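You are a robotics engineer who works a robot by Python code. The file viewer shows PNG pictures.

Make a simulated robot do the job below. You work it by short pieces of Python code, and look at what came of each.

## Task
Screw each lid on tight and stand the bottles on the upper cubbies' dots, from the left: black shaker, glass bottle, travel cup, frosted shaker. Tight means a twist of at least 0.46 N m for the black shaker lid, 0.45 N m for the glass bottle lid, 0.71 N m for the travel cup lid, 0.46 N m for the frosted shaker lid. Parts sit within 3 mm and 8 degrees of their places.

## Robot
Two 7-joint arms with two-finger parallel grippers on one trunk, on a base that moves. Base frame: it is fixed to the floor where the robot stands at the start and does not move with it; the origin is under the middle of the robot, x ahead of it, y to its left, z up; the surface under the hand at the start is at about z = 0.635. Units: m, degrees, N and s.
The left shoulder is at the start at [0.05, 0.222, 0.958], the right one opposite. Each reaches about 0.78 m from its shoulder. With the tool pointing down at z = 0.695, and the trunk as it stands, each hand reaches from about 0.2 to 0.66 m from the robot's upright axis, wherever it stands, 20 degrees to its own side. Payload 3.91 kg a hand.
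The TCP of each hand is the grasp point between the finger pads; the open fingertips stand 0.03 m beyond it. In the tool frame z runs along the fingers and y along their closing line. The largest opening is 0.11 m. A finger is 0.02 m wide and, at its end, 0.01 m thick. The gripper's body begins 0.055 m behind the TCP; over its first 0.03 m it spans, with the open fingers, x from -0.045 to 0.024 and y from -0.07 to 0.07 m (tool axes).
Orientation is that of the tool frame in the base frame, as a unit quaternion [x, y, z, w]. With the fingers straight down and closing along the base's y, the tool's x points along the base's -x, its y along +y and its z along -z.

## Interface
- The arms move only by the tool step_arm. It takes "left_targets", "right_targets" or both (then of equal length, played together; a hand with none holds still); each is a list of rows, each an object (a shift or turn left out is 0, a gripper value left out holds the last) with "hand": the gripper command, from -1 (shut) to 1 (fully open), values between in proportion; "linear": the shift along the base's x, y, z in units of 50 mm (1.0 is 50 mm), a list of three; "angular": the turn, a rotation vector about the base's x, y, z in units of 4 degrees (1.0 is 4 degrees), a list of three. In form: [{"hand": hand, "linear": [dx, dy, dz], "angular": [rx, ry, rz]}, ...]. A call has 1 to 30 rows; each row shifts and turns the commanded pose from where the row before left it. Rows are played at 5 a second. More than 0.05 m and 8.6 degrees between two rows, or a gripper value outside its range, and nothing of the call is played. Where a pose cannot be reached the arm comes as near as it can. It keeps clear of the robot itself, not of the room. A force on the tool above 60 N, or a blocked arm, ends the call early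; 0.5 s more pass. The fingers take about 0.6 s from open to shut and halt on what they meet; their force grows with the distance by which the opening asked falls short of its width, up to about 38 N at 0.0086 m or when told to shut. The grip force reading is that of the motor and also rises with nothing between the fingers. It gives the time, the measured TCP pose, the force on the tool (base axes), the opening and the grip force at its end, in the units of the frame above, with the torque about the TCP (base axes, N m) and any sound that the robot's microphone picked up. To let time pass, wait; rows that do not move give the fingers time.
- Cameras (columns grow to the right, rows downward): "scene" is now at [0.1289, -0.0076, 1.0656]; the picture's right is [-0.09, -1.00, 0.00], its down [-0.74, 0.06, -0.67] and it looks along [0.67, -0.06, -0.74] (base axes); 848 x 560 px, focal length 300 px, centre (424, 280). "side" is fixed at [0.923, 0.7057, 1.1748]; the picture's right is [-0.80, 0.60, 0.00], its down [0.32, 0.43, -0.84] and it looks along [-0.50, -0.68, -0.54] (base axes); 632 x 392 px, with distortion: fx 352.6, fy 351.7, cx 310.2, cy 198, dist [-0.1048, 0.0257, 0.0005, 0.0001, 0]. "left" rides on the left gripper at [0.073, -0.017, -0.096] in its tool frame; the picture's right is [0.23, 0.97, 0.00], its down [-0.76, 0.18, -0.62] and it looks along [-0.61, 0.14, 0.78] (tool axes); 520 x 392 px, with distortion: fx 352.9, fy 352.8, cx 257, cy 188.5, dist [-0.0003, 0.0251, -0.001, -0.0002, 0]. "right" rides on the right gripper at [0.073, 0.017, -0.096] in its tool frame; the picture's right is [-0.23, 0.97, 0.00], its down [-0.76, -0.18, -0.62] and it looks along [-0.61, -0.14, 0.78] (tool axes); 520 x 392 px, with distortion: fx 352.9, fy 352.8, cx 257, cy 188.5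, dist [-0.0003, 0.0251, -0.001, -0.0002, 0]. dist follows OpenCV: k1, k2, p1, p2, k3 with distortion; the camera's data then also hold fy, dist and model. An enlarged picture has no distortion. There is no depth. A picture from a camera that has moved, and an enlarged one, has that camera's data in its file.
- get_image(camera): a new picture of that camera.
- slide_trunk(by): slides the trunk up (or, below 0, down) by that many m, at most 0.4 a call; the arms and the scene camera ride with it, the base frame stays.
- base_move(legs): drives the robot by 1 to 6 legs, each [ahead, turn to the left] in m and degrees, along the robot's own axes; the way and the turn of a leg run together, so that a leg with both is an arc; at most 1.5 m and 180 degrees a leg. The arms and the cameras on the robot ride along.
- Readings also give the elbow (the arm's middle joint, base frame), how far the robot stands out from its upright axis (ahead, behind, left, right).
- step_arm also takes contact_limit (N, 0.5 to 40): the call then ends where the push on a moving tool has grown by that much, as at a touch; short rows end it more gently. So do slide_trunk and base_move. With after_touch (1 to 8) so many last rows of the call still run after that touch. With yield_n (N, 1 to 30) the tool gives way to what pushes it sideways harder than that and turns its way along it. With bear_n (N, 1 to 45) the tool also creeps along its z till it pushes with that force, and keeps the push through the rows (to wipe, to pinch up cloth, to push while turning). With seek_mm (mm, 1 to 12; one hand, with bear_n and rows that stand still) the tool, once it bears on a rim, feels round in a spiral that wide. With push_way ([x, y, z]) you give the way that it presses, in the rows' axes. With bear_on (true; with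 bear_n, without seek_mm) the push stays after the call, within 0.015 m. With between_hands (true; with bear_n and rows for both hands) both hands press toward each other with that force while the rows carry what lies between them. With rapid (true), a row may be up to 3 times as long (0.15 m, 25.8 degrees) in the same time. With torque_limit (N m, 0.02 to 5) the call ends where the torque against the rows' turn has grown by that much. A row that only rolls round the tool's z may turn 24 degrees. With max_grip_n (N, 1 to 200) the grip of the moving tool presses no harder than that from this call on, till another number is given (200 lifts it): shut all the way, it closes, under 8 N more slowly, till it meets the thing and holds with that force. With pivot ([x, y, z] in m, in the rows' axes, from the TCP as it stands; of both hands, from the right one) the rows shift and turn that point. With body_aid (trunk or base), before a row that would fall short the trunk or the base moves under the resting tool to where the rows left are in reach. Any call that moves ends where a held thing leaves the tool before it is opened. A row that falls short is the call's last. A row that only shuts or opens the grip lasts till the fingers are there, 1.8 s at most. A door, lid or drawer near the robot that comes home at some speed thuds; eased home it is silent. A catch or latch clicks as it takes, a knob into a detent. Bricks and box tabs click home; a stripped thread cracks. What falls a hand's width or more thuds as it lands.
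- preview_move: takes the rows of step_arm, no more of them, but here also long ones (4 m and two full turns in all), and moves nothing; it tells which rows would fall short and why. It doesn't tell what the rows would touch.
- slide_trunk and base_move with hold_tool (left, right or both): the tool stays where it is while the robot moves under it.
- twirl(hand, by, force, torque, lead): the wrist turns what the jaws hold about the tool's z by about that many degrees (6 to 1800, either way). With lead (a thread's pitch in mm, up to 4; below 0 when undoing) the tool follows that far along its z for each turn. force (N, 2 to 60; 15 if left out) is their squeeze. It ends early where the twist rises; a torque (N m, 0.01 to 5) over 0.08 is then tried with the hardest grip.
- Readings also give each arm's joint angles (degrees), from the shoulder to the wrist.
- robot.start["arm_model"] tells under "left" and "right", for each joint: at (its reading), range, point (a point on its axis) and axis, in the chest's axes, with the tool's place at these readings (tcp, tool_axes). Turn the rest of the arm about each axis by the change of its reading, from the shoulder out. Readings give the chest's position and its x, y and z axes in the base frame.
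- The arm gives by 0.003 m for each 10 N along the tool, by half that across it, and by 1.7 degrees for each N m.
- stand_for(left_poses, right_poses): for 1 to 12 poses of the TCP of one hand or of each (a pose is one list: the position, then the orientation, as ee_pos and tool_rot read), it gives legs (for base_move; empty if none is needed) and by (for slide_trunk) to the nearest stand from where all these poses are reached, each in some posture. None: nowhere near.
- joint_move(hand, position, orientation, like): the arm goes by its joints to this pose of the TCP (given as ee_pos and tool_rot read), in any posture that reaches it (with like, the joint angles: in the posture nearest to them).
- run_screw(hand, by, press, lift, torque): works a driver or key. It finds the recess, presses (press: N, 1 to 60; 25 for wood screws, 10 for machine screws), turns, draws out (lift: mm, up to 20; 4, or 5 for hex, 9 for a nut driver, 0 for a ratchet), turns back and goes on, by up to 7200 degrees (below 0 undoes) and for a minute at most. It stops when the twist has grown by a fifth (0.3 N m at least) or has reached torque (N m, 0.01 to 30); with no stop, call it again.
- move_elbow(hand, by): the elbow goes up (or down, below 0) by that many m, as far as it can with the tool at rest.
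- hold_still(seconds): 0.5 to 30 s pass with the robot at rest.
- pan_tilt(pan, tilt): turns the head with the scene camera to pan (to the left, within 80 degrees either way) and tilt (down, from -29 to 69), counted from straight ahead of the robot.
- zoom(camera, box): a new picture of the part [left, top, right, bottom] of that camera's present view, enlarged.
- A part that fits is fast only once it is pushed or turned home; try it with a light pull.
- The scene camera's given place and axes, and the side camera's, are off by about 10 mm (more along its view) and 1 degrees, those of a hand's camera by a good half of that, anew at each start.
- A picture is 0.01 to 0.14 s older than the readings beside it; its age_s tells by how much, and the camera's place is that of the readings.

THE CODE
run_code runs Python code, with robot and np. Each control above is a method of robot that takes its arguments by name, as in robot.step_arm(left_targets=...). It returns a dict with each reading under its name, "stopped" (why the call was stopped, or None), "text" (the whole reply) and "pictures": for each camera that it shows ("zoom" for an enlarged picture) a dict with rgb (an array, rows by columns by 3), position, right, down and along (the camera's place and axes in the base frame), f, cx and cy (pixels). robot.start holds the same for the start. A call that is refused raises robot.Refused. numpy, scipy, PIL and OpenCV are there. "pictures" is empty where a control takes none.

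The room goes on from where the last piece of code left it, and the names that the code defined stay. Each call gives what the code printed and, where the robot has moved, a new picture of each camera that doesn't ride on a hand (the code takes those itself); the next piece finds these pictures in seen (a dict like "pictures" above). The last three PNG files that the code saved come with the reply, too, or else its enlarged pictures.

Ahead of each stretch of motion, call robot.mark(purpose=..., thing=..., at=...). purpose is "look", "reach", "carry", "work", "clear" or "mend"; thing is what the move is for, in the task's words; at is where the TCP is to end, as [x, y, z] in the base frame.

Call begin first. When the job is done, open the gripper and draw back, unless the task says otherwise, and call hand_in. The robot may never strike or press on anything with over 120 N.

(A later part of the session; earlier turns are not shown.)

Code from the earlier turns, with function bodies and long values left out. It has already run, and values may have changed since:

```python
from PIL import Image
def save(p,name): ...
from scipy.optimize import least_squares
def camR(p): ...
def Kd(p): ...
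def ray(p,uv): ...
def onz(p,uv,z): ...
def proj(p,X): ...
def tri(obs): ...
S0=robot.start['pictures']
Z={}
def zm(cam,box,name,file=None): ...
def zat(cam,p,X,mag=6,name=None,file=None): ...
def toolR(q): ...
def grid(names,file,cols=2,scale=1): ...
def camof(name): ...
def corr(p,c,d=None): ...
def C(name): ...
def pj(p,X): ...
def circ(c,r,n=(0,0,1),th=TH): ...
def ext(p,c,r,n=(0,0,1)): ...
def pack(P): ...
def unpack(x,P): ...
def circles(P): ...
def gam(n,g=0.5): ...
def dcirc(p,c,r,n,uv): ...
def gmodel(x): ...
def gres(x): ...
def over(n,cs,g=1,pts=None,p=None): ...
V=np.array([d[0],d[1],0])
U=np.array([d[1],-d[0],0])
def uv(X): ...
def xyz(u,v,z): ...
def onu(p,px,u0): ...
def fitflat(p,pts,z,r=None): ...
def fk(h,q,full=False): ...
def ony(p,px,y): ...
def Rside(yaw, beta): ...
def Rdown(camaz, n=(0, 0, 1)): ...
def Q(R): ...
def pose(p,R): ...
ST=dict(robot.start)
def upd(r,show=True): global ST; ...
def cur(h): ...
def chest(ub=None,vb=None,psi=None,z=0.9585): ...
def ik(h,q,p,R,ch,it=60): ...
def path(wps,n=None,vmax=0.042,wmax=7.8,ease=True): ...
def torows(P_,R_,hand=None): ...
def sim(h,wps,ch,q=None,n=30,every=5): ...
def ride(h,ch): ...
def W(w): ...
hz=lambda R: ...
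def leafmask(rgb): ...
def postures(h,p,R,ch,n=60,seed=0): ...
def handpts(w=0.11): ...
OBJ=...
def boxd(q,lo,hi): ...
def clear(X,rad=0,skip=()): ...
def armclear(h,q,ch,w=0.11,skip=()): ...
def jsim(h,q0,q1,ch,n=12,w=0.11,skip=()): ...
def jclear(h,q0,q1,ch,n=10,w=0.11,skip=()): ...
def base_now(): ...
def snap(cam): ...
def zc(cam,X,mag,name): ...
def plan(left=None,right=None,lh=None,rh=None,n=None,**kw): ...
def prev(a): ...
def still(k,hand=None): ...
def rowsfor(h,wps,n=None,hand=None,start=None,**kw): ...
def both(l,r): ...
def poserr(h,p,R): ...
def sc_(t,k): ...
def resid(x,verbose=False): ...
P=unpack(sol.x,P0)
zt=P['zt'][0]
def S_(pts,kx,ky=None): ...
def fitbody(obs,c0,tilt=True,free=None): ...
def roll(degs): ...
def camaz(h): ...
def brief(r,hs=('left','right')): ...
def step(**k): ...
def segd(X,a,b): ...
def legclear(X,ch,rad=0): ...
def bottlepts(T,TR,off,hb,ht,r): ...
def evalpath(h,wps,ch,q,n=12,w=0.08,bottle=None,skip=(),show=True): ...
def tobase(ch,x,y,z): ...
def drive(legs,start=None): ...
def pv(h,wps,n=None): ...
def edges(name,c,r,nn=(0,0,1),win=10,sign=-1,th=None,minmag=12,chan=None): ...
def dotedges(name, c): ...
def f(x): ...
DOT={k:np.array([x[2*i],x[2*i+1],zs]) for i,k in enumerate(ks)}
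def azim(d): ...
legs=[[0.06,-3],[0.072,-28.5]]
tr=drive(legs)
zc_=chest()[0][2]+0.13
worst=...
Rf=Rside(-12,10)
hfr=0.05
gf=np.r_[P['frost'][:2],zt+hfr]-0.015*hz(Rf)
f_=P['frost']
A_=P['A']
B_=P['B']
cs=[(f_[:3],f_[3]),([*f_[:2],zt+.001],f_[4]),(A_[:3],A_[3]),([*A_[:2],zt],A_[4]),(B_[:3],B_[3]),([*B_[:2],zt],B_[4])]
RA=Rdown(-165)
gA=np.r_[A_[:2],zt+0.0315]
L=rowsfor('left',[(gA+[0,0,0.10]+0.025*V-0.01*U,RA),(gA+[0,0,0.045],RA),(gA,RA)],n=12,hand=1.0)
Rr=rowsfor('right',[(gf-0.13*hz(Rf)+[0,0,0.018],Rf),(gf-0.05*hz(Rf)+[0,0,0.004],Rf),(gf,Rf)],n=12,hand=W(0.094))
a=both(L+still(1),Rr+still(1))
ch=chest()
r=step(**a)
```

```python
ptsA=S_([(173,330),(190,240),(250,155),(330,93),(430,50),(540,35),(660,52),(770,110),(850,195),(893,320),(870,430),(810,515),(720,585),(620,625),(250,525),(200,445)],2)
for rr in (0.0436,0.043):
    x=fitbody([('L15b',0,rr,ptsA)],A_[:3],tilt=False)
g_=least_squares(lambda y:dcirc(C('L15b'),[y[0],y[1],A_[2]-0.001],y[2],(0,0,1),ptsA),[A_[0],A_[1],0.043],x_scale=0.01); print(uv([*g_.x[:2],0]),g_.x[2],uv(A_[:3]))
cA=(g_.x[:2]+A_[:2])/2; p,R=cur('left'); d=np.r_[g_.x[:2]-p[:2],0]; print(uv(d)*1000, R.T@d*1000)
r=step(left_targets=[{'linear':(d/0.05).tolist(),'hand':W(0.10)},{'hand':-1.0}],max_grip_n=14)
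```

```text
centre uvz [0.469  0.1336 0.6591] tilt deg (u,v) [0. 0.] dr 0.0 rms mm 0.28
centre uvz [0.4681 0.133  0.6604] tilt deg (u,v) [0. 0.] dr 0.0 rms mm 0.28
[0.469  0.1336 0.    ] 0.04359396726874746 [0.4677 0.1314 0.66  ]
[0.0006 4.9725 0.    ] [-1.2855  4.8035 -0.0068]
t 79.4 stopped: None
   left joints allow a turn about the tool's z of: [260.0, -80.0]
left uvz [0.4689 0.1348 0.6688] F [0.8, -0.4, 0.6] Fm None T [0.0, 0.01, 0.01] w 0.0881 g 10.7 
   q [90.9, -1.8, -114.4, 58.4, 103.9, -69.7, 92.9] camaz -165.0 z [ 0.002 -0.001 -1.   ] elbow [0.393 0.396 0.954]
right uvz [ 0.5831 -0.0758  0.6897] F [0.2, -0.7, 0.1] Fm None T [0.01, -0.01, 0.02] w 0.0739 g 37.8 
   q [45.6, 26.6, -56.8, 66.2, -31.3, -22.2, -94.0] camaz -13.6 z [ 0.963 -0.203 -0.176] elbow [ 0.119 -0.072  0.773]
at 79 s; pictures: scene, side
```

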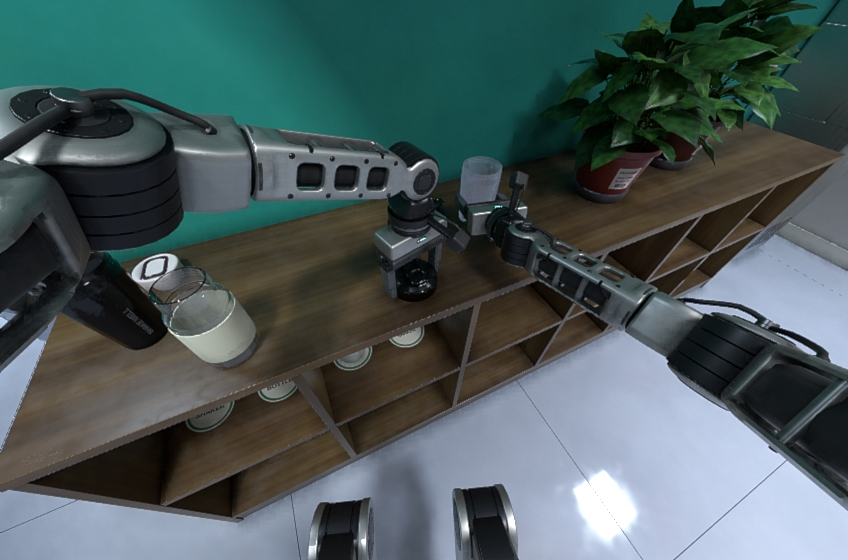

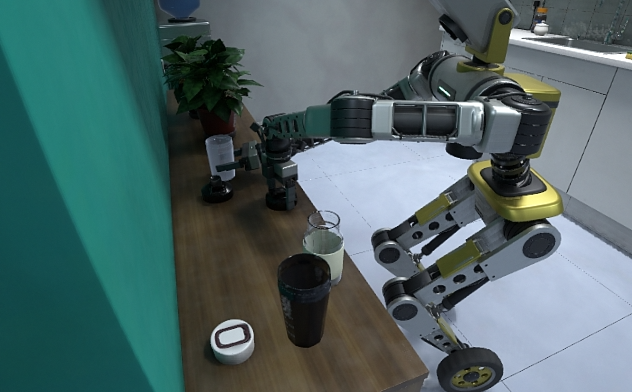

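```python
pl,Rl=cur('left'); pr,Rr_=cur('right'); hlid=pl[2]-zt; print(hlid)
spot=xyz(0.47,0.14,0); Rf2=Rside(3,10); gf2=np.r_[spot[:2],pr[2]]-0.015*hz(Rf2)
rimc=np.r_[spot[:2],f_[2]]; hov=rimc+[0,0,hlid+0.012]; Rt=Rdown(-95)
L=rowsfor('left',[(np.r_[pl[:2],hov[2]+0.008],Rdown(-135)),(hov,Rt)],n=12)
Rr=rowsfor('right',[(pr-0.03*hz(Rf)+[0,0,0.012],Rf),(xyz(0.49,-0.02,pr[2]+0.014),Rside(-7,10)),(gf2+[0,0,0.011]-0.025*V,Rf2),(gf2,Rf2)],n=12)
a=both(L,Rr); prev(a)
robot.mark(purpose="carry",thing="frosted shaker lid and frosted shaker",at=hov.tolist())
r=step(**a); print(poserr('left',hov,Rt),poserr('right',gf2,Rf2))
zc('scene',rimc+[0,0,.015],6,'S16'); zc('side',rimc+[0,0,.015],9,'D16'); zc('right',rimc,1,'R16'); zc('left',rimc,1,'L16')
lb=hov-[0,0,hlid]
cs=[(rimc,f_[3]),(lb,0.0443),(lb+[0,0,0.021],0.0436)]
save({'rgb':gam('S16',0.7)},'c8.png'); Image.fromarray(gam('D16',0.6)).resize((1264,778),Image.LANCZOS).save('c9.png')
grid([over(k,cs,0.7) for k in ['S16','D16','R16','L16']],'d1.png',2)
```

```text
0.03072869665542355
12 rows: every row is in reach
t 82.2 stopped: None
   left joints allow a turn about the tool's z of: [330.0, -10.0]
   right joints allow a turn about the tool's z of: [130.0, -130.0]
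left uvz [0.4694 0.1412 0.8074] F [-0.3, -0.3, 0.8] Fm None T [-0.03, 0.0, 0.0] w 0.0881 g 11.3 
   q [106.8, 1.2, -111.2, 63.4, 114.7, -79.9, 162.2] camaz -94.7 z [-0.001 -0.002 -1.   ] elbow [0.389 0.414 1.038]
right uvz [0.4561 0.1386 0.6897] F [0.2, -1.3, 3.5] Fm None T [0.06, 0.02, 0.02] w 0.0739 g 37.8 
   q [30.0, 29.8, -67.0, 106.0, -35.9, -42.7, -101.9] camaz 3.8 z [ 0.985  0.051 -0.167] elbow [ 0.056 -0.064  0.732]
(array([-0.6,  1.2,  1.1]), array([-0.06,  0.1 ,  0.25])) (array([ 1.1, -0.6,  0. ]), array([-0.23, -0.32,  0.01]))
at 82 s; pictures: scene, side, c8.png, c9.png, d1.png
```

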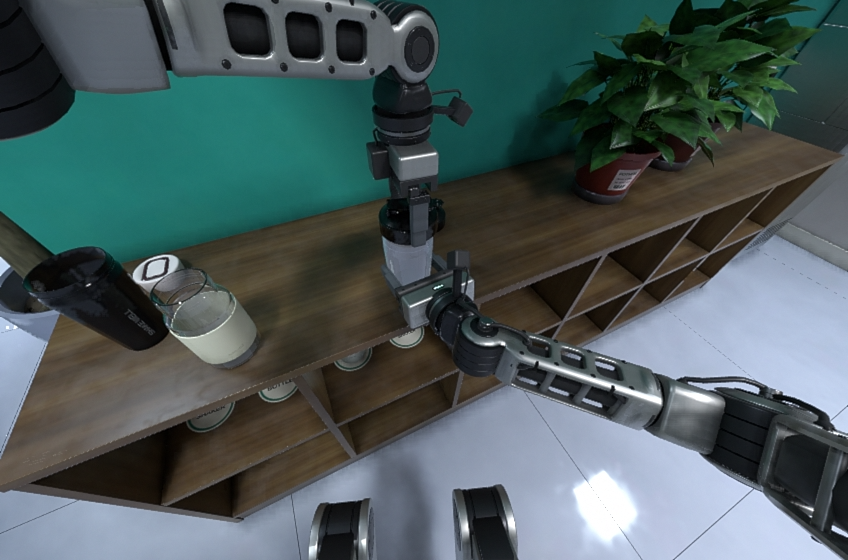

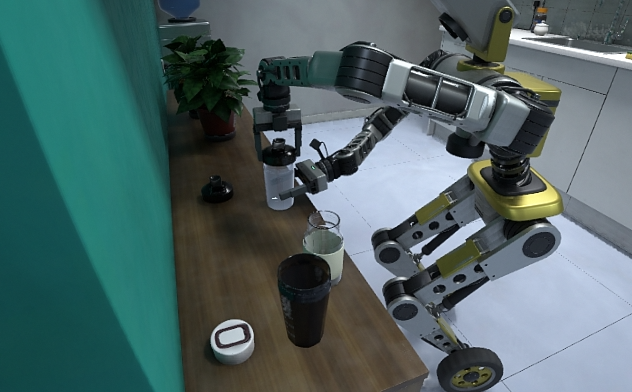

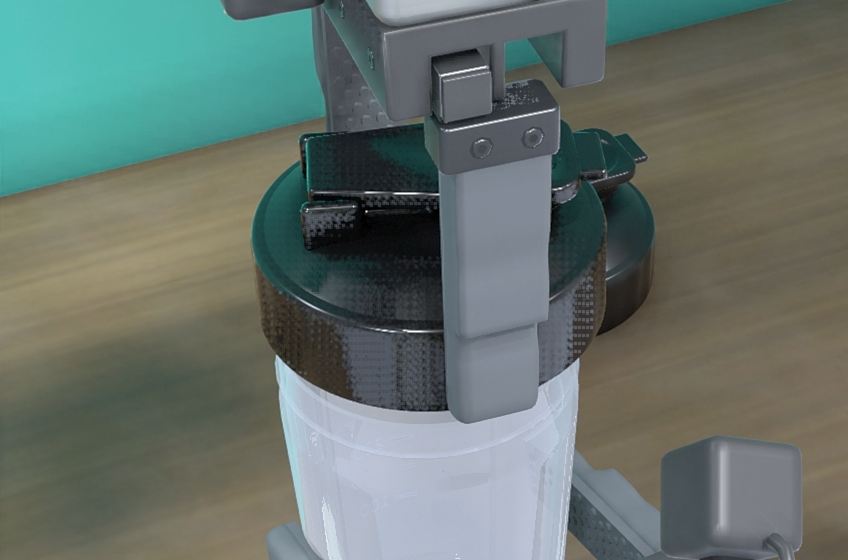

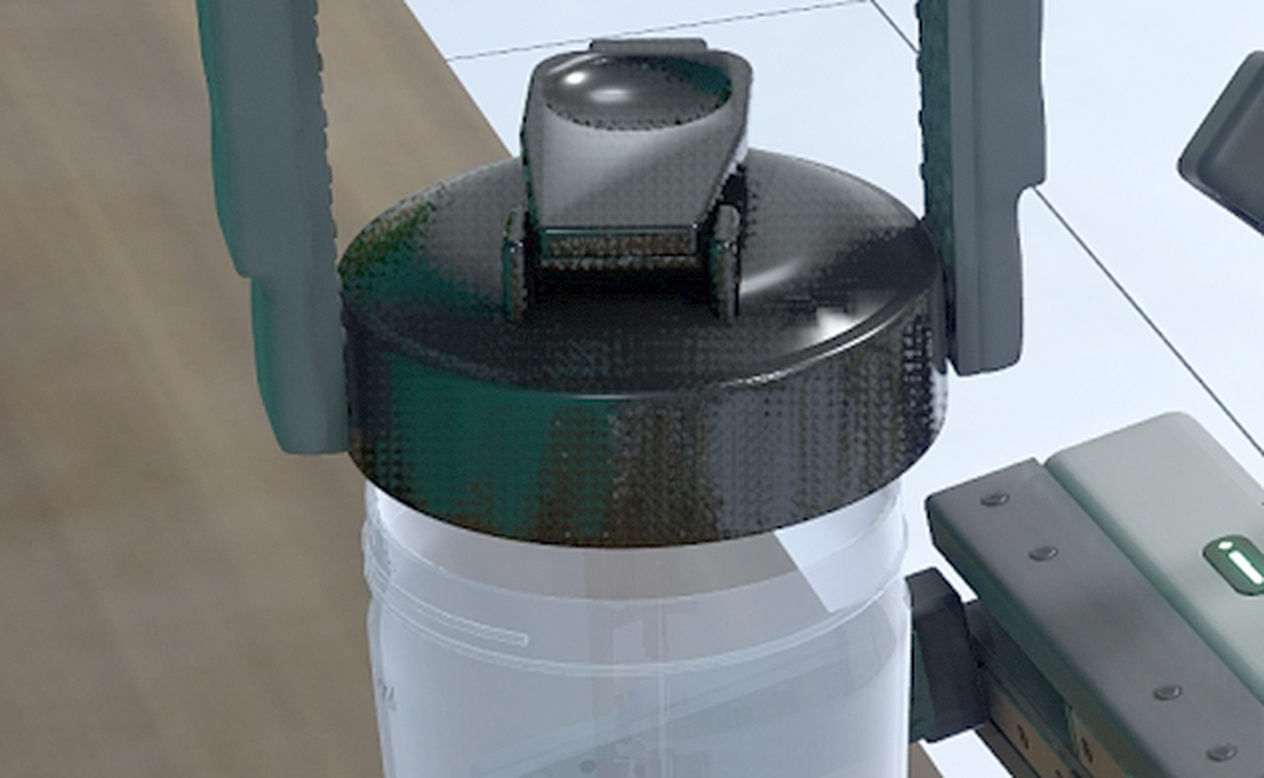

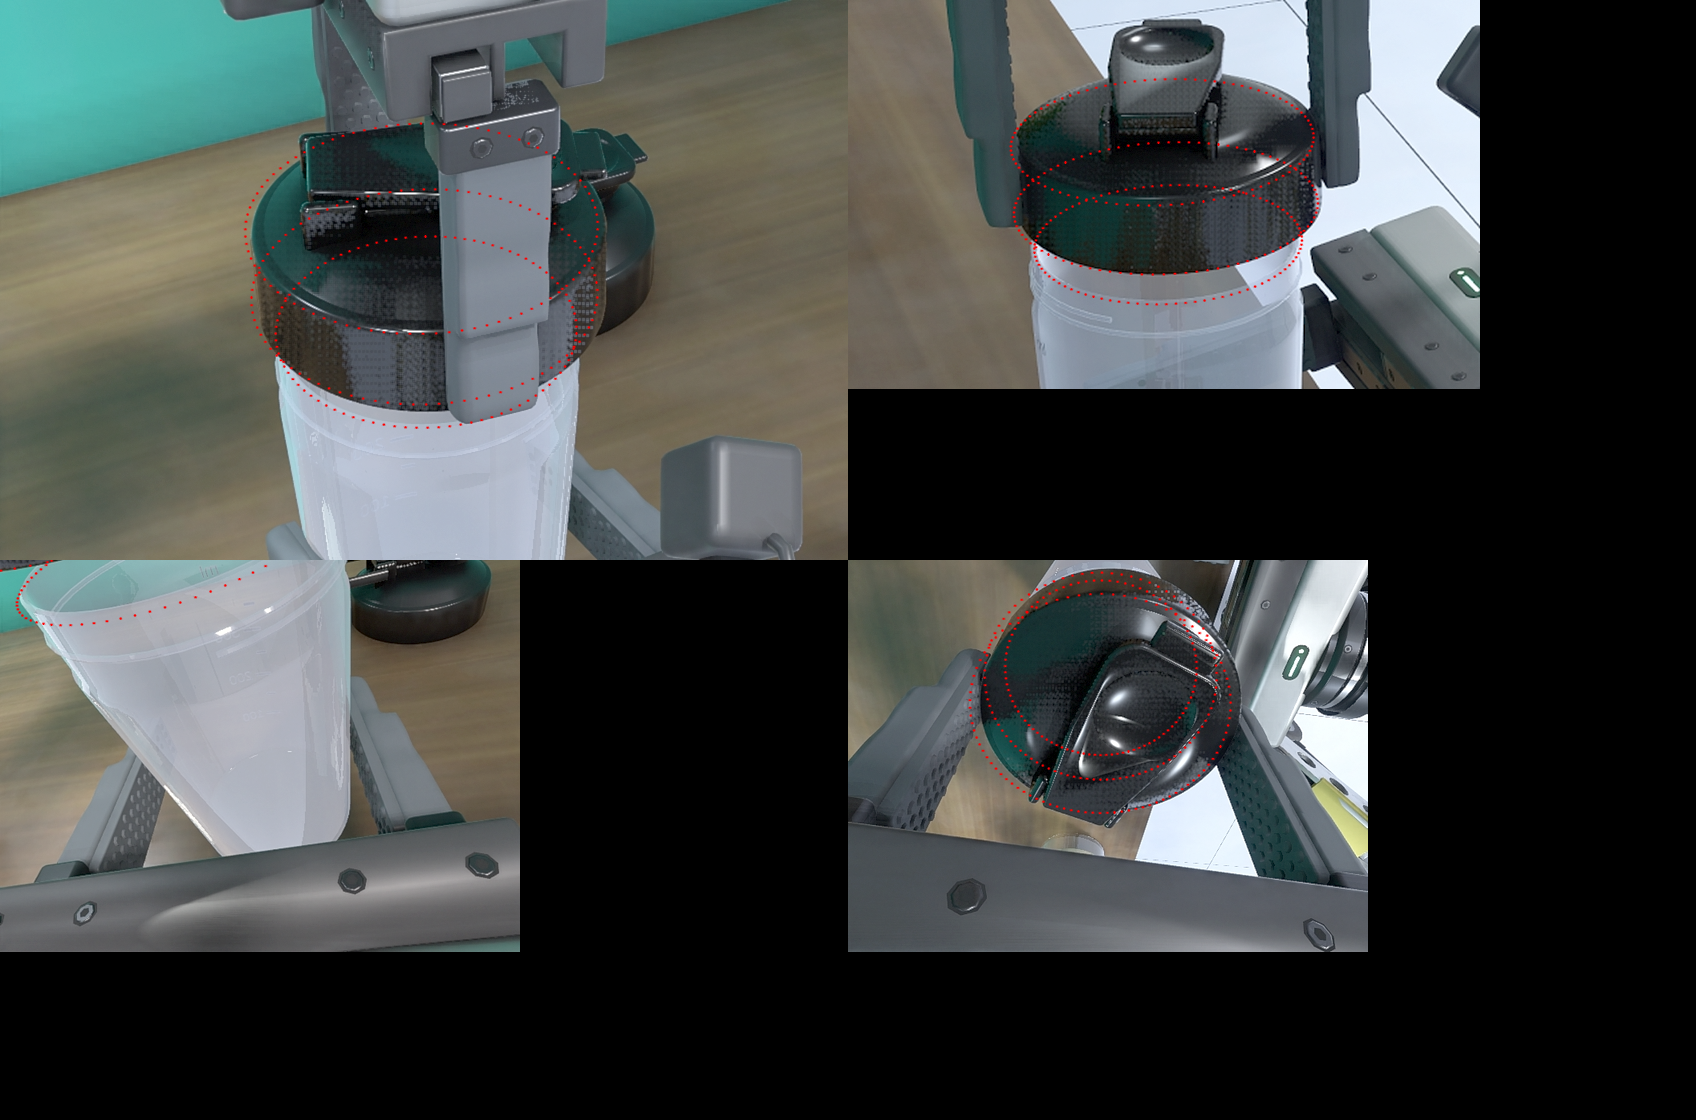

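```python
xl=fitbody([('D16',0,0.0445,S_([(350,455),(400,505),(480,535),(600,548),(720,540),(840,508),(920,458),(947,410)],2)),('D16',0.021,0.0436,S_([(339,275),(380,217),(470,172),(800,162),(880,193),(938,255)],2)),
 ('S16',0,0.0445,[(262,325),(290,370),(340,398),(400,410),(440,411),(560,372),(595,335)]),('S16',0.021,0.0436,[(252,240),(265,198),(295,165),(606,225)])],lb,free=True)
xc=fitbody([('D16',0,0.0393,S_([(366,500),(420,557),(500,587),(620,601),(740,590),(840,553),(901,490)],2)),('S16',0,0.0393,[(276,355),(310,395),(360,417),(410,424),(550,385),(578,358)])],rimc,tilt=False,free=True)
print('lid-rim mm',uv(xl[:3]-xc[:3])*1000)
grid([over(k,[(xc[:3],0.0393+xc[5]),(xl[:3],0.0445+xl[5])],0.7) for k in ['S16','D16','R16']],'d2.png',2)
```

```text
centre uvz [0.4681 0.1382 0.7754] tilt deg (u,v) [-0.16  1.58] dr 0.0002 rms mm 0.32
centre uvz [0.4697 0.1396 0.7653] tilt deg (u,v) [0. 0.] dr 0.0012 rms mm 0.52
lid-rim mm [-1.6529 -1.3986 10.1081]
at 82 s; pictures: d2.png
```

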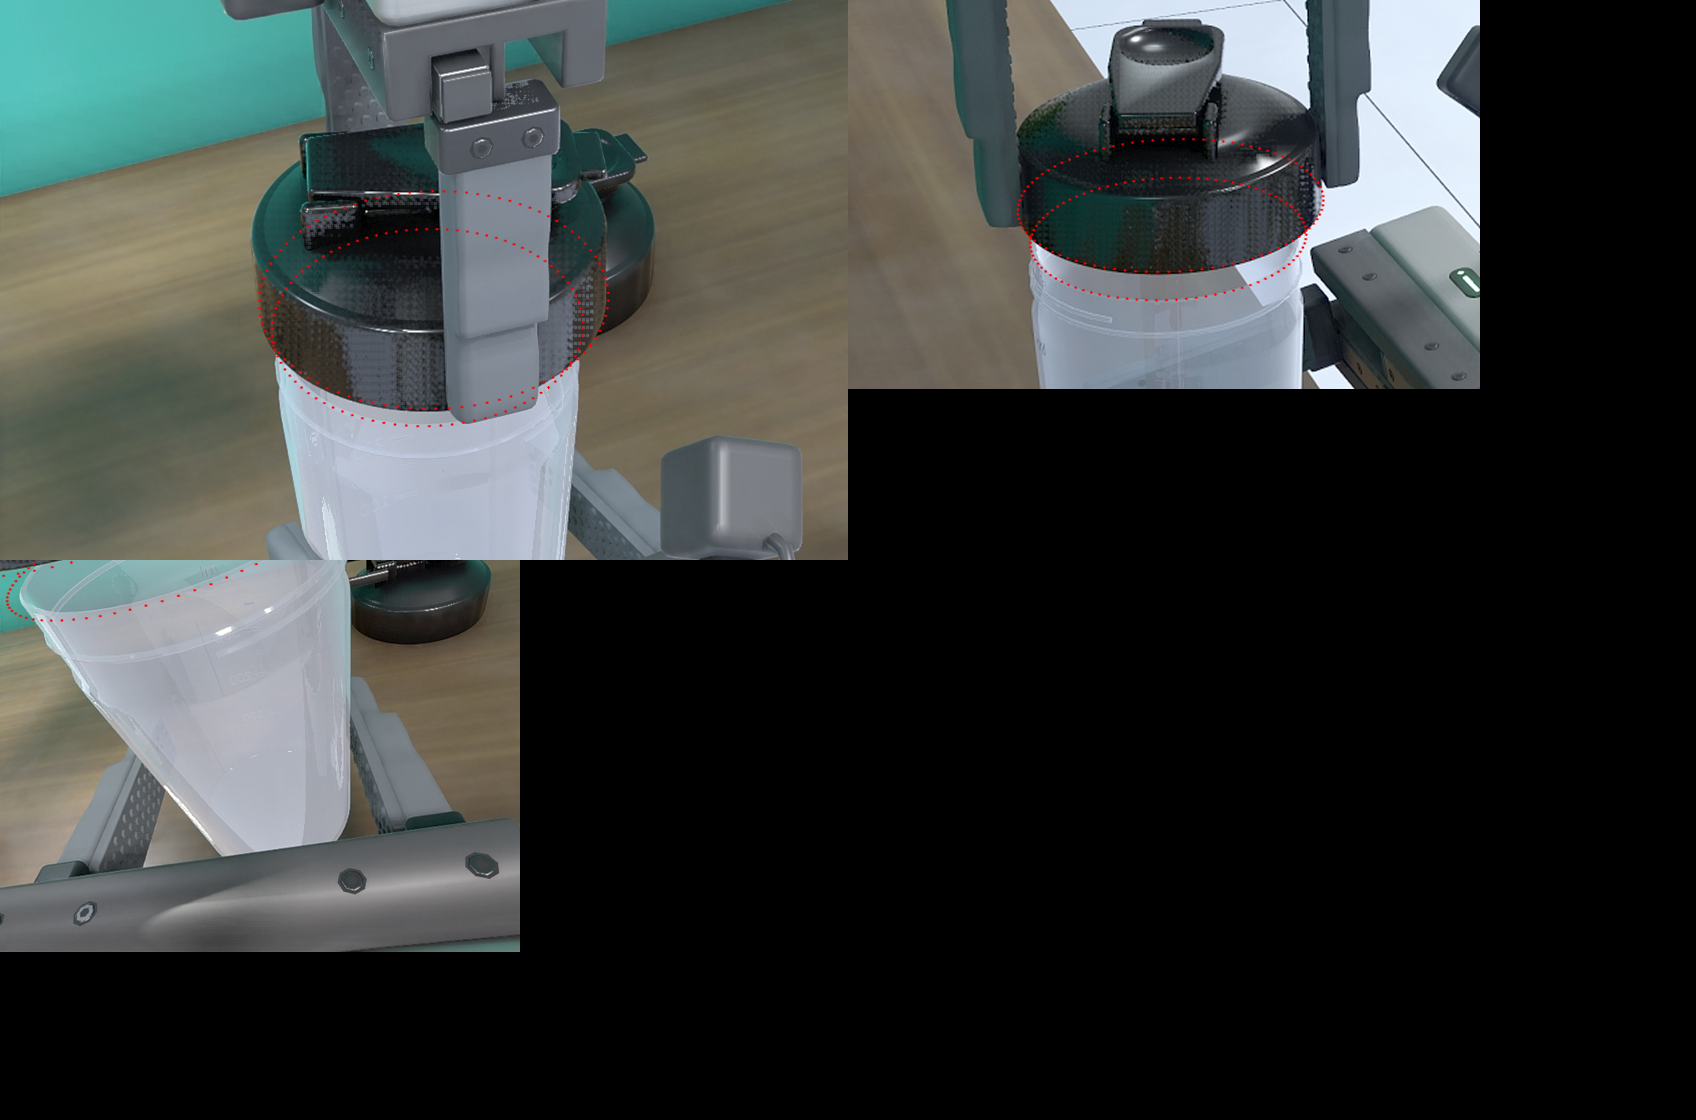

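```python
z_h=cur('left')[0][2]; gap=0.0108
d=xyz(0.002,0.0009,0)
rows=[{'linear':((d+[0,0,-0.003])/0.05).tolist()}]+[{'linear':[0,0,-0.1]} for _ in range(6)]
robot.mark(purpose="carry",thing="frosted shaker lid",at=(hov-[0,0,0.026]).tolist())
r=step(left_targets=rows,contact_limit=7); print('below rim mm',(z_h-cur('left')[0][2]-gap)*1000)
zc('scene',rimc,6,'S17'); zc('side',rimc,8,'D17')
grid([gam('S17',.7),gam('D17',.6)],'d3.png',2)
```

```text
t 84.4 stopped: stopped in row 7 (left hand): the force on the tool changed by as much as was asked; the commanded pose now lies on the row's line, as far along as the tool got
   left joints allow a turn about the tool's z of: [330.0, -10.0]
   stopped in row 7 (left hand): the force on the tool changed by as much as was asked; the commanded pose now lies on the row's line, as far along as the tool got
left uvz [0.4723 0.1423 0.7807] F [0.0, -0.8, 0.3] Fm None T [-0.02, -0.06, -0.01] w 0.0881 g 10.8 
   q [103.9, 1.3, -112.0, 63.5, 112.5, -77.6, 162.3] camaz -94.9 z [ 0.  0. -1.] elbow [0.391 0.414 1.024]
right uvz [0.4559 0.1391 0.6895] F [-0.2, -0.3, 1.5] Fm None T [0.06, -0.07, 0.03] w 0.0739 g 37.9 
   q [30.0, 29.8, -67.1, 106.1, -35.7, -42.8, -102.0] camaz 3.5 z [ 0.984  0.056 -0.168] elbow [ 0.056 -0.064  0.732]
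below rim mm 15.900000000000057
at 84 s; pictures: scene, side, d3.png
```

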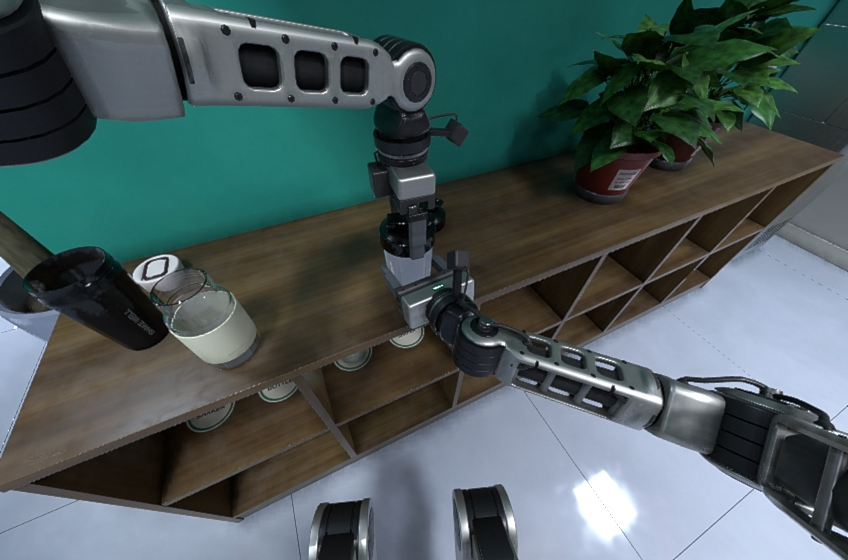

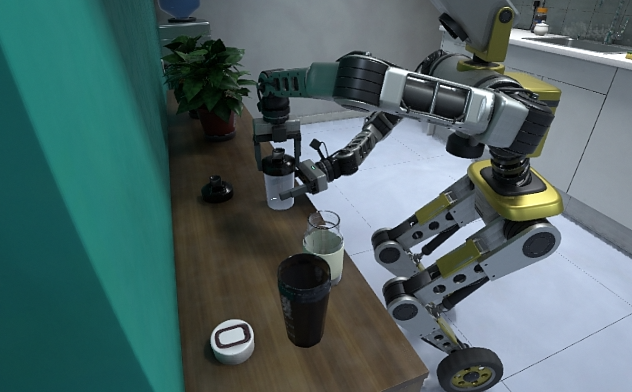

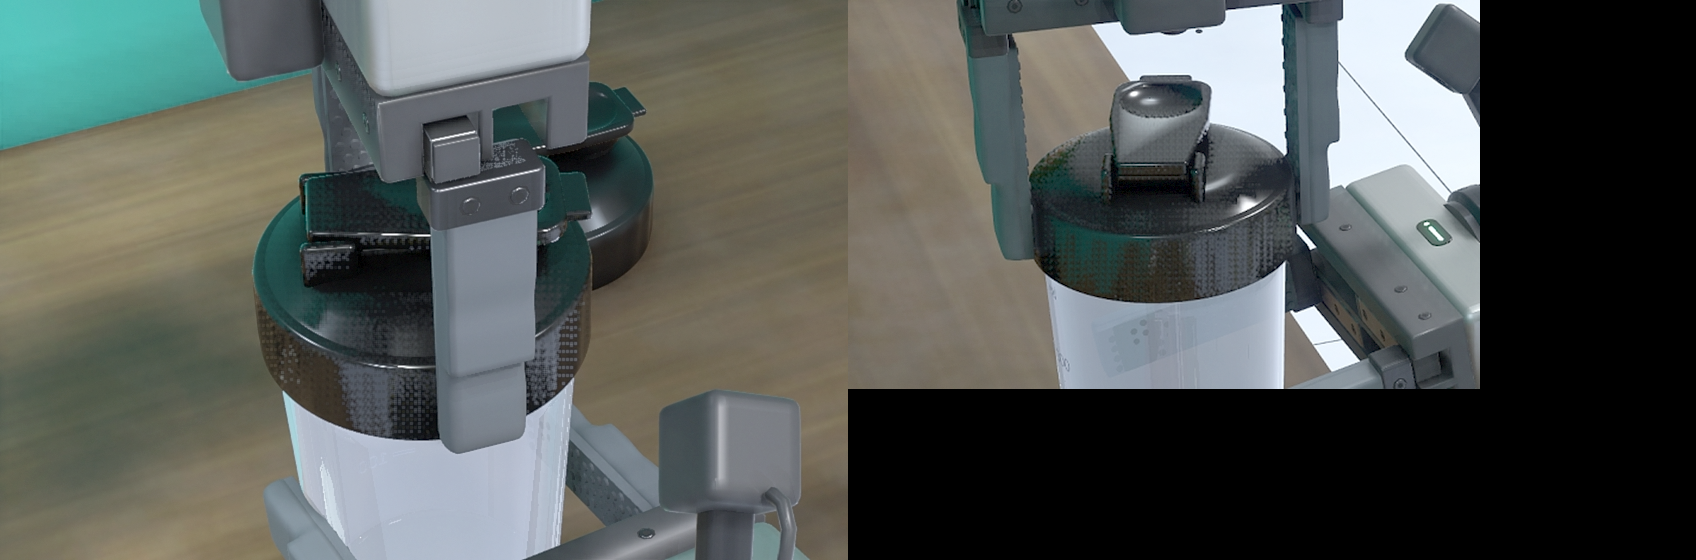

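```python
robot.mark(purpose="work",thing="frosted shaker lid",at=(cur('left')[0]-[0,0,0.003]).tolist())
z0=cur('left')[0][2]; j0=ST['left_joint angles'][6]
r=step(left_targets=roll([10,18]+[22]*8+[16,12]+[9]*10),bear_n=5,torque_limit=0.2)
print('turned',j0-ST['left_joint angles'][6],'sank',(z0-cur('left')[0][2])*1000)
zc('scene',rimc,6,'S18'); zc('side',rimc,8,'D18')
grid([gam('S18',.7),gam('D18',.6)],'d4.png',2)
```

```text
t 89.8 stopped: None
   left joints allow a turn about the tool's z of: [10.0, -330.0]
left uvz [0.4719 0.1418 0.7748] F [-0.5, -1.0, 3.9] Fm None T [0.06, 0.04, 0.1] w 0.0881 g 11.6 
   q [89.5, 4.2, -87.9, 64.2, 88.7, -91.3, -156.5] camaz -56.8 z [-0.001 -0.008 -1.   ] elbow [0.402 0.423 0.958]
right uvz [0.4563 0.1398 0.6904] F [0.5, 1.8, -0.8] Fm None T [-0.04, -0.04, -0.03] w 0.0739 g 38.2 
   q [30.1, 29.7, -67.1, 106.0, -35.7, -42.9, -102.1] camaz 3.8 z [ 0.985  0.051 -0.167] elbow [ 0.056 -0.064  0.732]
turned 318.8 sank 5.899999999999905
at 90 s; pictures: scene, side, d4.png
```

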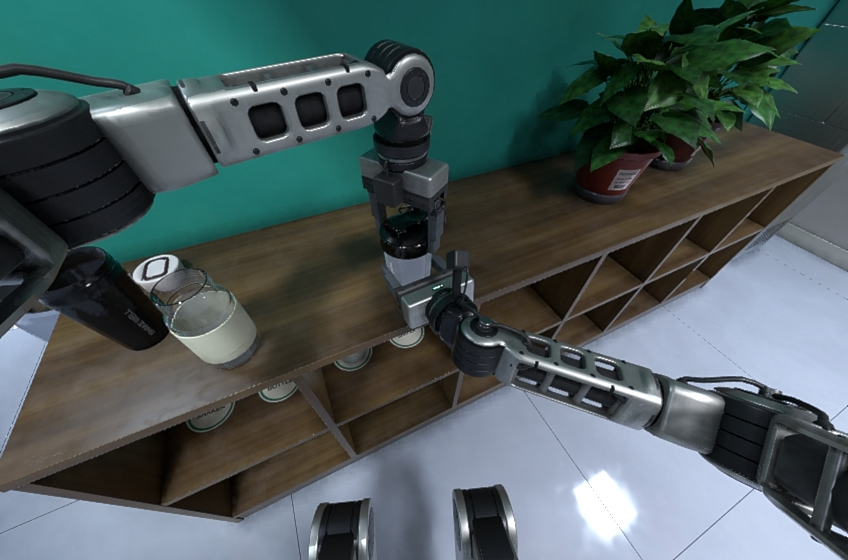

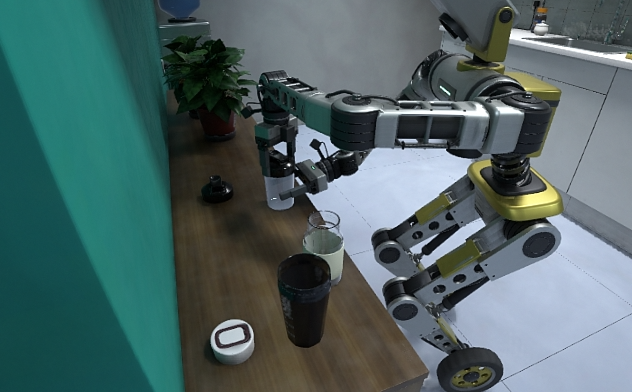

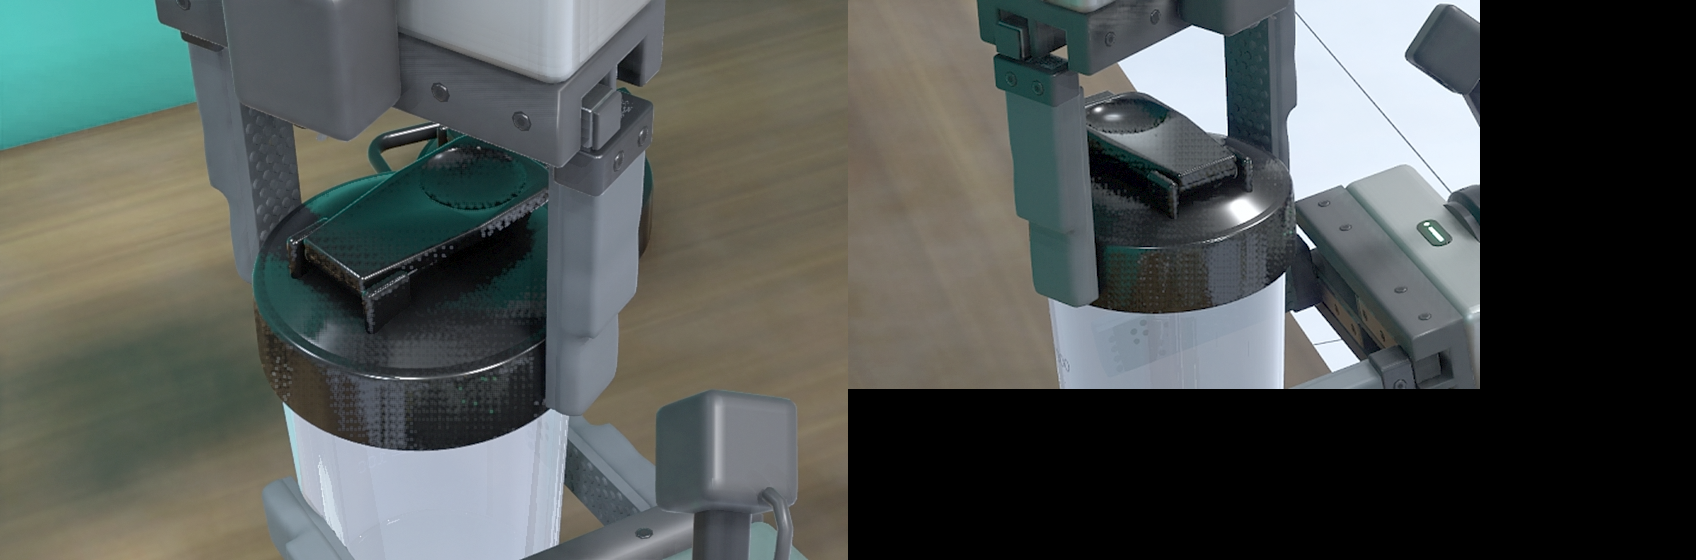

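```python
rows=[{'hand':W(0.098)}]+roll([-14]+[-23]*5+[-14])+[{'hand':-1.0}]
r=step(left_targets=rows,max_grip_n=200)
j0=ST['left_joint angles'][6]; z0=cur('left')[0][2]
r=step(left_targets=roll([5]*26),bear_n=4,torque_limit=0.3)
print('turned',j0-ST['left_joint angles'][6],'sank',(z0-cur('left')[0][2])*1000)
```

```text
t 93.3 stopped: None
   left joints allow a turn about the tool's z of: [150.0, -190.0]
left uvz [0.471  0.1434 0.7756] F [0.8, -0.4, 0.0] Fm None T [-0.06, -0.1, 0.07] w 0.0879 g 38.1 
   q [88.9, 3.9, -86.9, 64.2, 87.3, -92.4, -13.5] camaz 86.1 z [ 0.005  0.003 -1.   ] elbow [0.403 0.423 0.956]
right uvz [0.455  0.1386 0.6891] F [-1.4, 0.2, 0.0] Fm None T [-0.01, -0.02, -0.01] w 0.0739 g 38.1 
   q [30.2, 29.9, -67.1, 106.4, -35.5, -43.1, -102.3] camaz 3.8 z [ 0.985  0.051 -0.167] elbow [ 0.058 -0.064  0.732]
t 94.9 stopped: stopped in row 6 (left hand): the torque grew by the amount asked; the commanded pose is now the measured one
   left joints allow a turn about the tool's z of: [130.0, -200.0]
   stopped in row 6 (left hand): the torque grew by the amount asked; the commanded pose is now the measured one
left uvz [0.4705 0.1423 0.7742] F [0.6, 0.2, 0.8] Fm None T [0.01, -0.04, -0.41] w 0.0879 g 37.8 
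   q [88.4, 3.8, -86.1, 64.0, 86.5, -92.8, -34.2] camaz 65.6 z [ 0.009  0.002 -1.   ] elbow [0.402 0.423 0.955]
right uvz [0.4548 0.1385 0.689 ] F [-0.3, 0.2, -0.3] Fm None T [0.01, -0.05, 0.41] w 0.0739 g 38.0 
   q [30.2, 30.1, -67.1, 106.5, -35.2, -42.9, -102.3] camaz 3.0 z [ 0.984  0.054 -0.169] elbow [ 0.055 -0.068  0.731]
turned 20.700000000000003 sank 1.3999999999999568
at 95 s; pictures: scene, side
```

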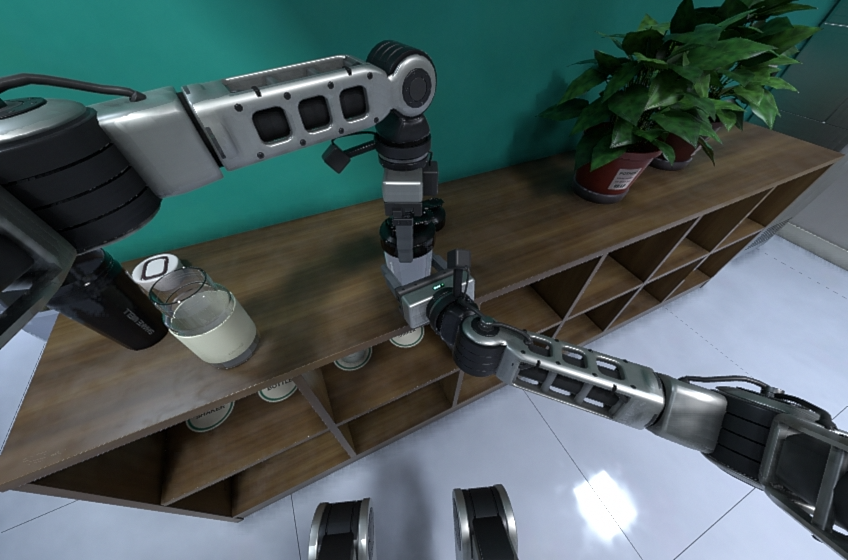

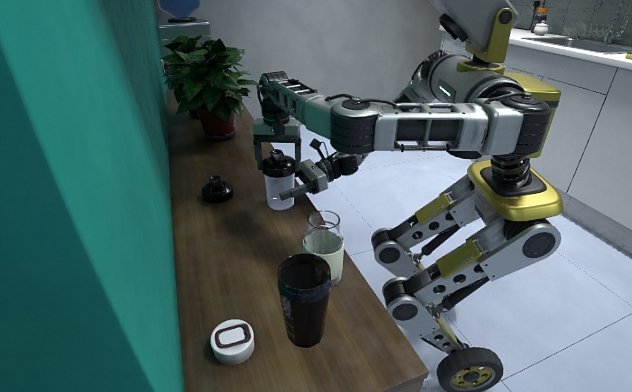

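```python
r=step(left_targets=roll([2.5,2.5,2.5,2.0]))
```

```text
t 95.9 stopped: None
   left joints allow a turn about the tool's z of: [120.0, -210.0]
left uvz [0.4722 0.1414 0.7749] F [-1.1, -1.9, -0.2] Fm None T [0.03, 0.03, 0.64] w 0.0879 g 38.0 
   q [88.3, 3.8, -85.8, 63.9, 86.3, -92.7, -41.9] camaz 57.9 z [ 0.006 -0.005 -1.   ] elbow [0.4   0.422 0.949]
right uvz [0.455  0.1381 0.6892] F [2.0, 2.4, 0.1] Fm None T [-0.09, 0.07, -0.63] w 0.0739 g 38.0 
   q [29.9, 29.2, -67.0, 106.5, -35.6, -45.0, -102.7] camaz 3.3 z [ 0.985  0.029 -0.17 ] elbow [ 0.056 -0.061  0.729]
at 96 s; pictures: scene, side
```

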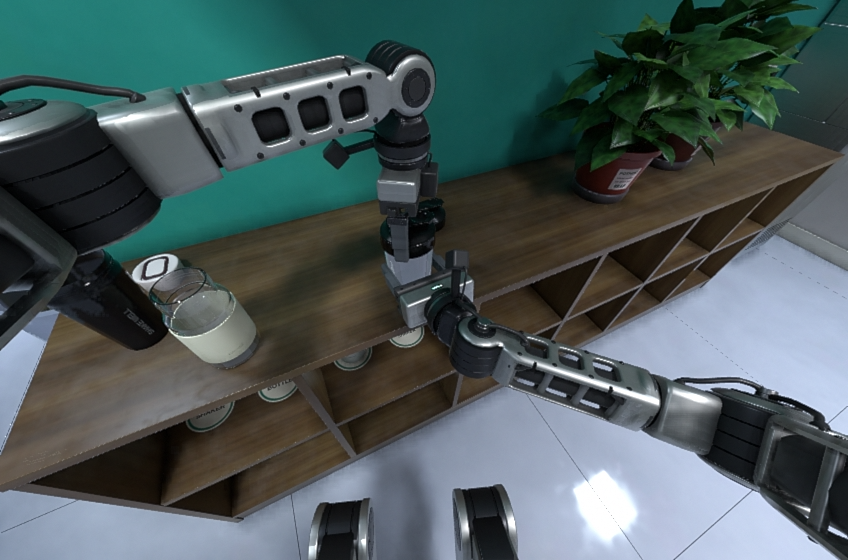

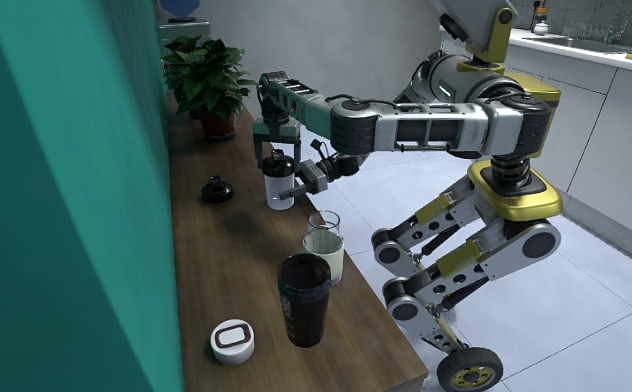

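```python
p9=corr({**Z['S9_d12'],'f':299.9,'cx':424.,'cy':280.},'scene'); p10=corr({**Z['S10_d12'],'f':299.9,'cx':424.,'cy':280.},'scene'); scC=corr(S0['scene'],'scene')
for o in [[(scC,(130,132)),(p9,(191,135)),(p10,(175,107))],[(scC,(163,132)),(p9,(234,132)),(p10,(222,101))]]:
    X,e=tri(o); print(uv(X),np.round(e,3))
print('tree pot',uv(tri([(p9,(266,180)),(p10,(258,157))])[0]))
OBJ.pop('A'); OBJ.pop('frost')
hfr=cur('right')[0][2]-zt; print(hfr)
Rp=Rside(4,10); fin=DOT['frost']+[0,0,hfr]-0.015*hz(Rp)
for psi in (15,20):
    ch=chest(-0.002,0.334,psi,0.959); print(psi)
    top_=xyz(0.305,0.05,0.72); Rtop=Rside(22,10)
    q=ik('right',[10,55,-60,135,-45,-50,-95],top_,Rtop,ch)[0]
    evalpath('right',[(top_,Rtop),(xyz(0.305,0.08,0.56),Rside(18,10)),(xyz(0.33,0.115,0.45),Rside(12,10)),(xyz(0.43,0.131,0.43),Rp),(fin,Rp)],ch,q,10,w=0.074,bottle=(0.015,hfr,0.105,0.045))
```

```text
[0.9946 1.2861 0.6095] [0.001 0.001 0.001]
[0.943  1.0726 0.6509] [0.001 0.002 0.002]
tree pot [0.9817 1.0594 0.4589]
0.05112869665542363
15
0 [0.305 0.05  0.72 ] [-25. 103. -72. 136. -90. -86. -34.] 0.0 el [ 0.21 -0.14  1.  ] ('top', 0.077) ('plant', 0.222) legs 0.157 ('top', 0.04)
1 [0.305 0.053 0.697] [-24.  98. -70. 132. -90. -84. -35.] 0.0 el [ 0.2  -0.15  0.98] ('top', 0.058) ('top', 0.217) legs 0.152 ('top', 0.026)
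2 [0.305 0.061 0.649] [-24.  87. -68. 124. -90. -79. -38.] 0.0 el [ 0.17 -0.16  0.92] ('top', 0.039) ('top', 0.206) legs 0.141 ('top', 0.027)
3 [0.305 0.072 0.593] [-22.  74. -67. 113. -91. -75. -38.] 0.0 el [ 0.15 -0.15  0.87] ('div2', 0.037) ('top', 0.202) legs 0.105 ('top', 0.026)
4 [0.306 0.086 0.537] [-19.  63. -66. 101. -93. -73. -37.] 0.0 el [ 0.13 -0.13  0.81] ('div2', 0.037) ('top', 0.204) legs 0.071 ('top', 0.024)
5 [0.315 0.102 0.482] [-15.  51. -66.  87. -94. -71. -35.] 0.0 el [ 0.12 -0.09  0.76] ('div2', 0.034) ('div2', 0.198) legs 0.044 ('top', 0.03)
6 [0.347 0.121 0.443] [ -9.  41. -65.  75. -92. -68. -34.] 0.0 el [ 0.12 -0.05  0.73] ('div2', 0.033) ('div2', 0.173) legs 0.028 ('shelf', 0.034)
7 [0.403 0.13  0.434] [ -3.  37. -62.  69. -88. -63. -34.] 0.0 el [ 0.14 -0.03  0.71] ('div2', 0.028) ('div2', 0.127) legs 0.03 ('shelf', 0.026)
8 [0.46  0.131 0.424] [  4.  32. -62.  59. -87. -58. -31.] 0.0 el [0.17 0.   0.7 ] ('div2', 0.011) ('div2', 0.08) legs 0.043 ('shelf', 0.015)
9 [0.508 0.13  0.414] [ 12.  27. -63.  45. -90. -54. -24.] 0.0 el [0.2  0.03 0.69] ('div2', 0.009) ('div2', 0.042) legs 0.065 ('shelf', 0.005)
10 [0.53  0.128 0.409] [ 16.  24. -65.  35. -92. -53. -18.] 0.0 el [0.21 0.05 0.69] ('div2', 0.007) ('div2', 0.028) legs 0.079 ('shelf', 0.0)
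20
0 [0.305 0.05  0.72 ] [-29. 102. -75. 135. -92. -95. -33.] 0.0 el [ 0.25 -0.13  1.  ] ('top', 0.077) ('plant', 0.189) legs 0.153 ('top', 0.04)
1 [0.305 0.053 0.697] [-29.  97. -73. 131. -91. -92. -35.] 0.0 el [ 0.24 -0.13  0.97] ('top', 0.058) ('plant', 0.187) legs 0.15 ('top', 0.026)
2 [0.305 0.061 0.649] [-27.  86. -71. 123. -90. -88. -37.] 0.0 el [ 0.21 -0.14  0.92] ('top', 0.039) ('plant', 0.196) legs 0.136 ('top', 0.027)
3 [0.305 0.072 0.593] [-25.  75. -69. 113. -90. -83. -37.] 0.0 el [ 0.19 -0.13  0.87] ('div2', 0.037) ('top', 0.195) legs 0.106 ('top', 0.026)
4 [0.306 0.086 0.537] [-22.  63. -68. 101. -91. -80. -36.] 0.0 el [ 0.16 -0.12  0.82] ('div2', 0.037) ('top', 0.193) legs 0.076 ('top', 0.024)
5 [0.315 0.102 0.482] [-17.  52. -68.  87. -91. -77. -34.] 0.0 el [ 0.15 -0.08  0.77] ('div2', 0.034) ('top', 0.191) legs 0.055 ('top', 0.03)
6 [0.347 0.121 0.443] [-12.  42. -66.  75. -89. -74. -32.] 0.0 el [ 0.15 -0.05  0.73] ('div2', 0.033) ('div2', 0.173) legs 0.043 ('shelf', 0.034)
7 [0.403 0.13  0.434] [ -6.  39. -63.  70. -84. -68. -33.] 0.0 el [ 0.17 -0.03  0.72] ('div2', 0.028) ('div2', 0.127) legs 0.041 ('shelf', 0.026)
8 [0.46  0.131 0.424] [  1.  35. -62.  61. -83. -63. -31.] 0.0 el [ 0.19 -0.    0.71] ('div2', 0.011) ('div2', 0.08) legs 0.056 ('shelf', 0.015)
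9 [0.508 0.13  0.414] [  9.  31. -63.  48. -85. -58. -24.] 0.0 el [0.21 0.03 0.7 ] ('div2', 0.009) ('div2', 0.042) legs 0.078 ('shelf', 0.005)
10 [0.53  0.128 0.409] [ 12.  28. -64.  40. -87. -56. -19.] 0.0 el [0.23 0.05 0.7 ] ('div2', 0.007) ('div2', 0.028) legs 0.091 ('shelf', 0.0)
at 96 s; pictures: none, as the robot has not moved
```

```python
ch=chest(); pl,Rl=cur('left'); az=camaz('left'); Rl=Rdown(az); pr,Rr_=cur('right')
parkL=tobase(ch,0.37,0.24,0.90)
L=still(1,W(0.104))+rowsfor('left',[(pl+[0,0,0.06],Rdown(az+3)),(pl+[0,0,0.105]+0.05*V,Rdown(az+25)),(parkL,Rdown(az+95))],n=15,start=(pl,Rl),hand=(W(0.104),1.0))
Rp=Rside(-2,10); fin=DOT['frost']+[0,0,hfr]-0.015*hz(Rp)
mid=xyz(0.30,0.075,0.63); Rmid_=Rside(18,10)
Rr=still(5)+rowsfor('right',[(pr+[0,0,0.018]-0.015*U,Rf2),(xyz(0.34,0.10,0.712),Rside(12,10)),(xyz(0.303,0.085,0.69),Rmid_),(mid,Rmid_)],n=11,start=(pr,Rf2))
evalpath('right',[(pr,Rf2),(pr+[0,0,0.018]-0.015*U,Rf2),(xyz(0.34,0.10,0.712),Rside(12,10)),(xyz(0.303,0.085,0.69),Rmid_),(mid,Rmid_)],ch,ST['right_joint angles'],8,w=0.074,bottle=(0.015,hfr,0.105,0.04))
a=both(L,Rr); t=prev(a)
if 'every row' in t:
    robot.mark(purpose="carry",thing="frosted shaker",at=fin.tolist())
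    r=step(**a); print(poserr('right',mid,Rmid_))
```

```text
0 [0.455 0.138 0.689] [  30.   30.  -67.  106.  -35.  -43. -102.] 0.0 el [ 0.05 -0.07  0.73] ('top', 0.016) ('top', 0.091) legs 0.132 ('top', 0.0)
1 [0.447 0.138 0.702] [  31.   31.  -67.  110.  -33.  -45. -104.] 0.0 el [ 0.05 -0.07  0.74] ('top', 0.029) ('top', 0.104) legs 0.129 ('top', 0.012)
2 [0.418 0.134 0.709] [  29.   37.  -67.  117.  -33.  -45. -104.] 0.0 el [ 0.03 -0.09  0.74] ('top', 0.046) ('top', 0.132) legs 0.121 ('top', 0.02)
3 [0.384 0.12  0.711] [  26.   45.  -67.  123.  -34.  -41. -102.] 0.0 el [-0.   -0.11  0.76] ('top', 0.058) ('top', 0.161) legs 0.113 ('top', 0.022)
4 [0.351 0.104 0.712] [ 21.  53. -65. 128. -39. -36. -97.] 0.0 el [-0.04 -0.13  0.78] ('top', 0.059) ('top', 0.19) legs 0.107 ('top', 0.023)
5 [0.317 0.092 0.705] [ 14.  60. -61. 130. -49. -29. -87.] 0.0 el [-0.07 -0.14  0.8 ] ('top', 0.06) ('top', 0.215) legs 0.109 ('top', 0.023)
6 [0.301 0.081 0.676] [  5.  61. -55. 125. -67. -21. -72.] 0.0 el [-0.1  -0.14  0.8 ] ('top', 0.049) ('top', 0.218) legs 0.122 ('top', 0.033)
7 [0.3   0.076 0.645] [  0.  58. -52. 119. -82. -18. -60.] 0.0 el [-0.1  -0.12  0.79] ('top', 0.043) ('top', 0.213) legs 0.126 ('top', 0.035)
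8 [0.3   0.075 0.63 ] [ -0.  56. -52. 116. -90. -18. -53.] 0.0 el [-0.1  -0.12  0.78] ('top', 0.042) ('top', 0.211) legs 0.127 ('top', 0.035)
16 rows: every row is in reach
t 99.8 stopped: None
   left joints allow a turn about the tool's z of: [220.0, -120.0]
   right joints allow a turn about the tool's z of: [220.0, -120.0]
left uvz [0.428  0.4299 0.9003] F [1.4, 0.3, 0.1] Fm None T [0.01, -0.01, 0.0] w 0.109 g 0.0 
   q [104.3, 59.1, -81.0, 115.9, 106.4, -105.7, 51.5] camaz 151.7 z [ 0.     0.002 -1.   ] elbow [0.358 0.701 1.006]
right uvz [0.3015 0.0758 0.6302] F [-0.9, -0.1, -0.5] Fm None T [-0.02, 0.0, 0.02] w 0.0739 g 37.3 
   q [1.1, 56.1, -54.4, 115.0, -90.2, -20.3, -52.8] camaz 18.4 z [ 0.94   0.298 -0.168] elbow [-0.099 -0.12   0.78 ]
(array([1.5, 0.8, 0.2]), array([-0.13, -0.35, -0.4 ]))
at 100 s; pictures: scene, side
```

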